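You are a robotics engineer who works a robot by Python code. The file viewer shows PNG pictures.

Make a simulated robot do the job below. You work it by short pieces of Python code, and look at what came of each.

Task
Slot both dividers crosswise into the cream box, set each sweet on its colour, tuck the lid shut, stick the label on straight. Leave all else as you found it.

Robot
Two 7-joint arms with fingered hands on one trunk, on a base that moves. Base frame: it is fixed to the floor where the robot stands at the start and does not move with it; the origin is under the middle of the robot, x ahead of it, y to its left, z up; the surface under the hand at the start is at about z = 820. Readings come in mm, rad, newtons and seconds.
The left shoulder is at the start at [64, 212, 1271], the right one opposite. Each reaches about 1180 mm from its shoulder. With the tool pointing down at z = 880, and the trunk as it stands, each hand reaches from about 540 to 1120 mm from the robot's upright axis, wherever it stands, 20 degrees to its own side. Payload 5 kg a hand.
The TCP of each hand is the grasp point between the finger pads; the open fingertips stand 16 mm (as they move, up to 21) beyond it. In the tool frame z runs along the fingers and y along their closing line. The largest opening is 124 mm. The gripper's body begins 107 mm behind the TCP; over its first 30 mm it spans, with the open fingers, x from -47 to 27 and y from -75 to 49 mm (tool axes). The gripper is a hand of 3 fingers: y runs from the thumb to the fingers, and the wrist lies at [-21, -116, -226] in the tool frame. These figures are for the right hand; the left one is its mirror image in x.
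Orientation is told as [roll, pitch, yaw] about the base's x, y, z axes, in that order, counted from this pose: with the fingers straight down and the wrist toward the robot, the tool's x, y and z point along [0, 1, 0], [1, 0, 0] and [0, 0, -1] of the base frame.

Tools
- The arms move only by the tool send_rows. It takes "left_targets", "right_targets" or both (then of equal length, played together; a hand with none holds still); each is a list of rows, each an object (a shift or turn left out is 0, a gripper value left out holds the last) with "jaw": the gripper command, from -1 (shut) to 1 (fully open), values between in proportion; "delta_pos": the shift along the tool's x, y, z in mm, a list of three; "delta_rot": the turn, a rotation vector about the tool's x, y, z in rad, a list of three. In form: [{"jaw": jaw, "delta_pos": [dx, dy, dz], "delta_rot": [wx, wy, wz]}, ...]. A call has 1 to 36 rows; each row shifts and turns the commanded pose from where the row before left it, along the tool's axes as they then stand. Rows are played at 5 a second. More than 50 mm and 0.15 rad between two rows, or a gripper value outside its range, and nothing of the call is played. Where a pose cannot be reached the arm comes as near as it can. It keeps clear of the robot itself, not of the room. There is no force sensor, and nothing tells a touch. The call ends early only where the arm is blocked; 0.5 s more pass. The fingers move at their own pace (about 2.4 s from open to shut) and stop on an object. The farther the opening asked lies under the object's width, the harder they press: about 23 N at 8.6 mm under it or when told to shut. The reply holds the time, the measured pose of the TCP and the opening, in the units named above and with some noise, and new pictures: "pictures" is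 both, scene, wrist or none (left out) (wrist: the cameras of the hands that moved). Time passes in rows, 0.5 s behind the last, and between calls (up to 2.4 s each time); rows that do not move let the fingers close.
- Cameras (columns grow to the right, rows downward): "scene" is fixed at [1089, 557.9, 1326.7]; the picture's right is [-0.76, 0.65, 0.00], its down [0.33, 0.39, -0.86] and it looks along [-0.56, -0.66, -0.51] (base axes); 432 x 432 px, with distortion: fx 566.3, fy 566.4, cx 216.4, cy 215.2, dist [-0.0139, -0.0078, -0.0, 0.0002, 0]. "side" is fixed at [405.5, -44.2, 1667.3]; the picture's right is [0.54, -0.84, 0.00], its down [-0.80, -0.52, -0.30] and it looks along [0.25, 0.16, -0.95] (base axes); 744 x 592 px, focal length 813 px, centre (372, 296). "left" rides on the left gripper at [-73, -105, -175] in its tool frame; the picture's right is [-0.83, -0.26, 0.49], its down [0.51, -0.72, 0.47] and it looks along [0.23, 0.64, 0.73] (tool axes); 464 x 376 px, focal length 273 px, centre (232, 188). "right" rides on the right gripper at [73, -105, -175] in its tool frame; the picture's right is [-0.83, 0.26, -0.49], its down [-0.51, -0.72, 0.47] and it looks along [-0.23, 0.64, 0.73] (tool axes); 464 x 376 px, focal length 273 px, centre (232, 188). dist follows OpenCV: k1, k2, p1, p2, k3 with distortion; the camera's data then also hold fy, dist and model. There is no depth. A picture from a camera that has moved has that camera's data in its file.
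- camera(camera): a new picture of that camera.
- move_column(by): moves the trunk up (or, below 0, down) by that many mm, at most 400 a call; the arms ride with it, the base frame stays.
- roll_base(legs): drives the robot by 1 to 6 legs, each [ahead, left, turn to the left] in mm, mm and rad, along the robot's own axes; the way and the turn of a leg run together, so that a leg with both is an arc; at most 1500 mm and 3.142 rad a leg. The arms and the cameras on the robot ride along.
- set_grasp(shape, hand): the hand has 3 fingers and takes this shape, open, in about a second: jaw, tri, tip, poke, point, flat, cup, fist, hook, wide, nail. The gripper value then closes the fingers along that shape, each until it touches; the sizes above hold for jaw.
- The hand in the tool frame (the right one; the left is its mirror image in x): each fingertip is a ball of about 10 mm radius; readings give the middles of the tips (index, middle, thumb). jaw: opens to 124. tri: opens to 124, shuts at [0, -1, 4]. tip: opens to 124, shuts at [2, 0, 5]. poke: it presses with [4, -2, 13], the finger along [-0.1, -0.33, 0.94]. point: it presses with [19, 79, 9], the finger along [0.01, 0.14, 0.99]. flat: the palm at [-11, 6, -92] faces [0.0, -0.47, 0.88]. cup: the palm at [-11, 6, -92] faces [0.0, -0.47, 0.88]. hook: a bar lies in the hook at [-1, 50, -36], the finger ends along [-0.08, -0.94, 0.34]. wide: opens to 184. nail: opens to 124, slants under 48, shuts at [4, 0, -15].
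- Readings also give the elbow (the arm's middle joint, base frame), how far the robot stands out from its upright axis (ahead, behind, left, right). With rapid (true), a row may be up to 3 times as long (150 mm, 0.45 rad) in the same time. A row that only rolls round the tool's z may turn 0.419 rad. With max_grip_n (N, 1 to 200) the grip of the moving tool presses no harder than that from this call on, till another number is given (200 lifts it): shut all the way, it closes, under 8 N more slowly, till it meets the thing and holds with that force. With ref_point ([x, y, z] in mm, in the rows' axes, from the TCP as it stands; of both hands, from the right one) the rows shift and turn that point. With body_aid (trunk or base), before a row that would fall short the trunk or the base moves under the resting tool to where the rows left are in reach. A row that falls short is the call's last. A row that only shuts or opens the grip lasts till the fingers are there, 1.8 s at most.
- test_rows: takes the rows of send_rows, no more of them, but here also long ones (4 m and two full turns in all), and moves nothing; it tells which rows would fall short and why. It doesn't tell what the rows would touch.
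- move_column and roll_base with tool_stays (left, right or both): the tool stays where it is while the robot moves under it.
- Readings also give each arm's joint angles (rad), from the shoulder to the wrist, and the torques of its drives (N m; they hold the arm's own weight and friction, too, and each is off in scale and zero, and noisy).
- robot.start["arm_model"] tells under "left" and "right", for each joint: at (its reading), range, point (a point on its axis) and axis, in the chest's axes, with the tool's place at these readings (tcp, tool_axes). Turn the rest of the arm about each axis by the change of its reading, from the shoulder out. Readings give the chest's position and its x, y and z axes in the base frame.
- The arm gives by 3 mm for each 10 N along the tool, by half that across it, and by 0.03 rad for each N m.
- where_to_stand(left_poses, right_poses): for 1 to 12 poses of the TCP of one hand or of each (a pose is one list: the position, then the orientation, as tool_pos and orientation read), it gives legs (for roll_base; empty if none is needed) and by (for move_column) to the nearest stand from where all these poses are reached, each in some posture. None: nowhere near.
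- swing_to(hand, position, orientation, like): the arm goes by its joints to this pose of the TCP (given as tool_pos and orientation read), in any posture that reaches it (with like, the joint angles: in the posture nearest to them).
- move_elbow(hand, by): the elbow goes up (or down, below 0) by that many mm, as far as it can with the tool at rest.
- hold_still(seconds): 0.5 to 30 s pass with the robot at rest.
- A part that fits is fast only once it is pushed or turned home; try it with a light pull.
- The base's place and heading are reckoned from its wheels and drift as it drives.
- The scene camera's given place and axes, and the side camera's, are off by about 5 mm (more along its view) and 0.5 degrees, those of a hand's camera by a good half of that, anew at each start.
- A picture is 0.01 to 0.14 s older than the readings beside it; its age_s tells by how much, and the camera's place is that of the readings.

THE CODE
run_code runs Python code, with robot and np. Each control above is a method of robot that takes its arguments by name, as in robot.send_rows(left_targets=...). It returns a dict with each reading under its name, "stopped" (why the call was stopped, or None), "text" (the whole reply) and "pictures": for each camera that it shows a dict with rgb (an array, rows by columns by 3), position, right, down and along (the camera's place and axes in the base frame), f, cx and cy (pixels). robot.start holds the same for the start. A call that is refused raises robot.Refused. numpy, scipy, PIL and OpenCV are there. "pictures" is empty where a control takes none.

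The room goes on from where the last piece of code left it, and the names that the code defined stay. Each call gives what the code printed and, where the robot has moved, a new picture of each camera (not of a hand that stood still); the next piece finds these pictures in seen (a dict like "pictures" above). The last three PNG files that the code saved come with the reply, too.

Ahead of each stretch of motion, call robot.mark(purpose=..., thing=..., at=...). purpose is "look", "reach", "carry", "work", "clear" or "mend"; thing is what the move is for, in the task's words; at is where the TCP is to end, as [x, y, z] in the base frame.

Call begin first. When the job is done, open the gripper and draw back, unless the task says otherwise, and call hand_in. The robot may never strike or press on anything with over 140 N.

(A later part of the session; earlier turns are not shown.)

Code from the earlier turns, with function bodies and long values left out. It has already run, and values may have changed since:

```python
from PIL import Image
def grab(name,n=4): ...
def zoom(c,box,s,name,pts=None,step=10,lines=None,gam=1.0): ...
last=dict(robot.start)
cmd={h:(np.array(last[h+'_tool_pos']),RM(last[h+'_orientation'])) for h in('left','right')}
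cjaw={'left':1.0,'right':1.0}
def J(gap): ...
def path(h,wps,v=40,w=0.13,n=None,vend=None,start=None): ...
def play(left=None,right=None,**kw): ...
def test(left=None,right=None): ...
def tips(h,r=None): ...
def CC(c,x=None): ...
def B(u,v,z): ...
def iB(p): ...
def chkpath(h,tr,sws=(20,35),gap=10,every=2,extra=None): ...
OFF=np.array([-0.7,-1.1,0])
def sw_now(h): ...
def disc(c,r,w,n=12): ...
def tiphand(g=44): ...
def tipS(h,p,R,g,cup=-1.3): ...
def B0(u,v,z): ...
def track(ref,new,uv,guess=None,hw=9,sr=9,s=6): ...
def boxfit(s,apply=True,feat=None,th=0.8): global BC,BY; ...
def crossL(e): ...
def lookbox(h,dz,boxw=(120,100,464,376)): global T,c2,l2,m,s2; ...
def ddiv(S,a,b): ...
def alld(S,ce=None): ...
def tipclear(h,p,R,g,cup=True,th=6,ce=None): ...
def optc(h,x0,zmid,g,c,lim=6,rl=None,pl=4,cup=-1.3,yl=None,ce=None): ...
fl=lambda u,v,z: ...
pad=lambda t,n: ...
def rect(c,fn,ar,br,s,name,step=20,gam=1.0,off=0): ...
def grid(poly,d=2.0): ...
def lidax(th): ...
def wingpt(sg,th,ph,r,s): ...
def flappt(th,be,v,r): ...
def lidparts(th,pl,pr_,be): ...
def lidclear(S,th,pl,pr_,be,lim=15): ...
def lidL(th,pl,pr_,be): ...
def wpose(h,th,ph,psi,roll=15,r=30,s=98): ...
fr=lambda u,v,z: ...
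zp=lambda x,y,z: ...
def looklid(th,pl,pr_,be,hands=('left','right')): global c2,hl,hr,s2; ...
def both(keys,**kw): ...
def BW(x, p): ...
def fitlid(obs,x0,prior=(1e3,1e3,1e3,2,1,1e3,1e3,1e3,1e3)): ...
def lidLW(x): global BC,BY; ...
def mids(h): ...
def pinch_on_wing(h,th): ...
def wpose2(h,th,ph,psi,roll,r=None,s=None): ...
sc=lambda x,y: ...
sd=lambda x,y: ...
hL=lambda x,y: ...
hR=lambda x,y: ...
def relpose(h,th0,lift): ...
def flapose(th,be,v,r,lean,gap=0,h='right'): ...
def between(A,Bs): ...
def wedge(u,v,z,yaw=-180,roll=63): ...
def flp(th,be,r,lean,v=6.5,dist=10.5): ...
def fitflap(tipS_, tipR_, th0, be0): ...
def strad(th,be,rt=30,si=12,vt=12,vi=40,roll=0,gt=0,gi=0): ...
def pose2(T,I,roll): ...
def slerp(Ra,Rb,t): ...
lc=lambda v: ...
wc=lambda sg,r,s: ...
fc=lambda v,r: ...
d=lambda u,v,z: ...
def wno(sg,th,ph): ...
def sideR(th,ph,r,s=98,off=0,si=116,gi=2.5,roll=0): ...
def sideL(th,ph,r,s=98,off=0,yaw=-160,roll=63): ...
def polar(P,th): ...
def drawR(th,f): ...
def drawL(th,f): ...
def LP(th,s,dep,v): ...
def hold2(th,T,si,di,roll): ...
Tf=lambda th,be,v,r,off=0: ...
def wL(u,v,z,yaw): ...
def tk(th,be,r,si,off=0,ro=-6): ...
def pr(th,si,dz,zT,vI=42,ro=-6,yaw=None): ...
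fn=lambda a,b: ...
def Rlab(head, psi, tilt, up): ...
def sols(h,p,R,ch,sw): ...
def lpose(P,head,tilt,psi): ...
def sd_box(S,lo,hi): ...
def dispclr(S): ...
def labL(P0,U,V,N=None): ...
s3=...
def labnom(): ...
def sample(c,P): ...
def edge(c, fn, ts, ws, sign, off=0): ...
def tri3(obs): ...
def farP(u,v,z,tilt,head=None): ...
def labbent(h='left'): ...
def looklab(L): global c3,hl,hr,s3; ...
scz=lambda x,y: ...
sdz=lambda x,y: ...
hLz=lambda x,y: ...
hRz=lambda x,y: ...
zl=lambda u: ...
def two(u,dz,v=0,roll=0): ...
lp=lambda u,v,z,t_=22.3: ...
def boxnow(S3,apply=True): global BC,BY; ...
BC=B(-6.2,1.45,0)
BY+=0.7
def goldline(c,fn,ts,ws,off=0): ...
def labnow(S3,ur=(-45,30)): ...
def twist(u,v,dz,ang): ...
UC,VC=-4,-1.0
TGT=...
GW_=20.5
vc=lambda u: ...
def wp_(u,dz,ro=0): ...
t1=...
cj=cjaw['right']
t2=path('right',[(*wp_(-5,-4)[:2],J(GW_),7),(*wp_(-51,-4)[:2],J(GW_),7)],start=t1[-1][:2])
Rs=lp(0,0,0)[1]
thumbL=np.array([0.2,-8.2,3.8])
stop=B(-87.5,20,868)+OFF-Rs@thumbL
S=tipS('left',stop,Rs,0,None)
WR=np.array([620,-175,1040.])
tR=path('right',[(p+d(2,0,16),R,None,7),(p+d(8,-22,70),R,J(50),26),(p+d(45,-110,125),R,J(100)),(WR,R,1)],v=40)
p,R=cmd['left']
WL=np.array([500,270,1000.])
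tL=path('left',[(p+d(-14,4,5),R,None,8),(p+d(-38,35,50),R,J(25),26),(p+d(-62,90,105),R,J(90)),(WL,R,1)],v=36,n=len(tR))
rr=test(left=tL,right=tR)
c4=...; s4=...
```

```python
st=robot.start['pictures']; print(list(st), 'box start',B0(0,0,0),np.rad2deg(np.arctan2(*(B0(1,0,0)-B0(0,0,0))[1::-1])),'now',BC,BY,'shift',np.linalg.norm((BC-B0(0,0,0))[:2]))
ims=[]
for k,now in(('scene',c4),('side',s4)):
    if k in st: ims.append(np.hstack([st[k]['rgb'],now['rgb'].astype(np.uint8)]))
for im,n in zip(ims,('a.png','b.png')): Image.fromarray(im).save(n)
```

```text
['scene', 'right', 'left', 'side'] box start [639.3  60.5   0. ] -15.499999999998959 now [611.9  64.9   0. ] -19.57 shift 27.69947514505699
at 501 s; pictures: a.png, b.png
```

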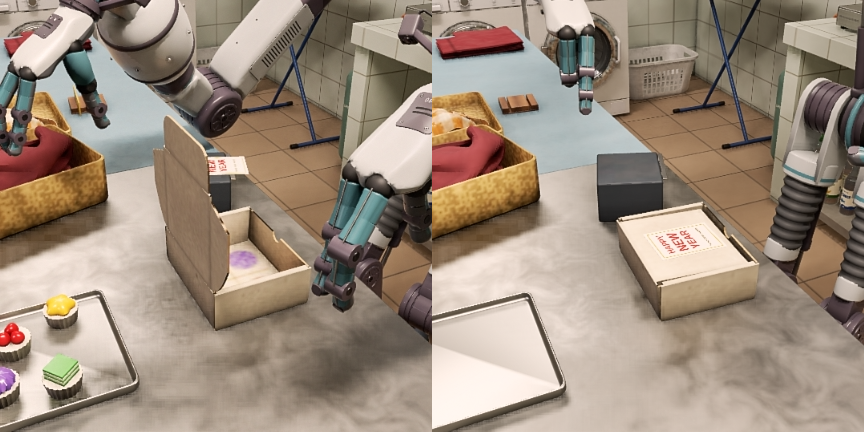

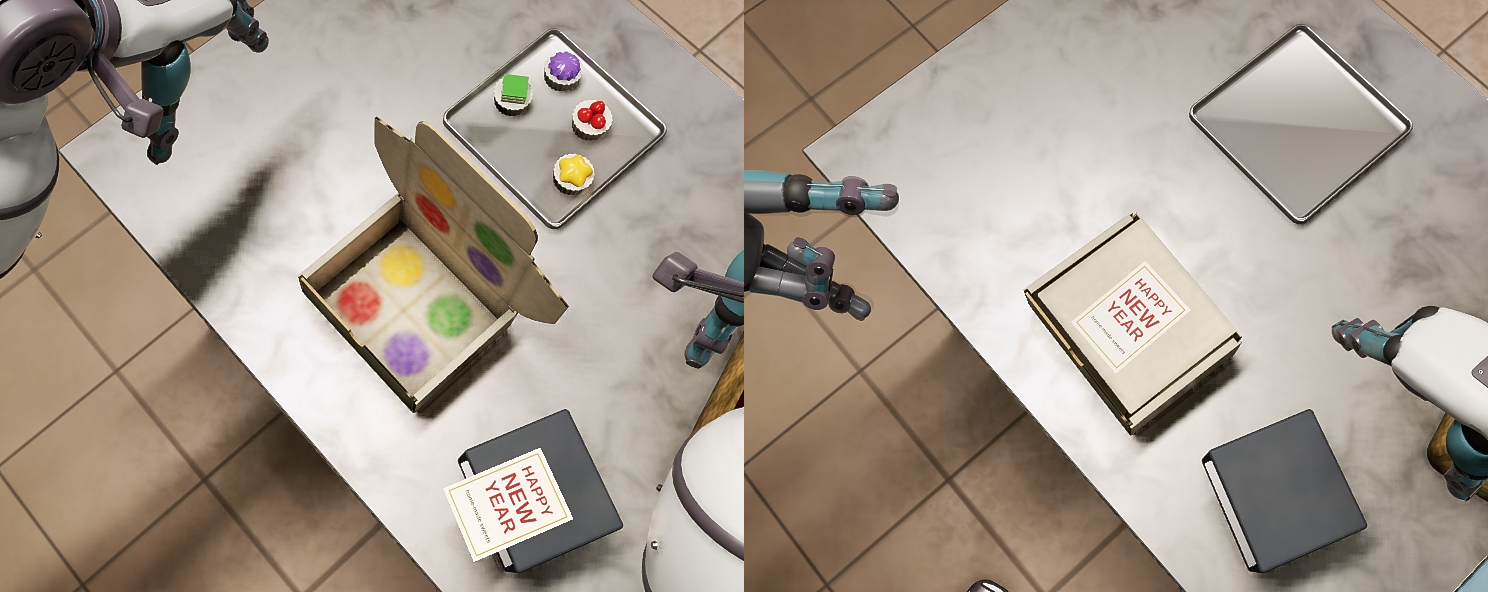

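Request:
hand_in()

```text
Handed in.
```

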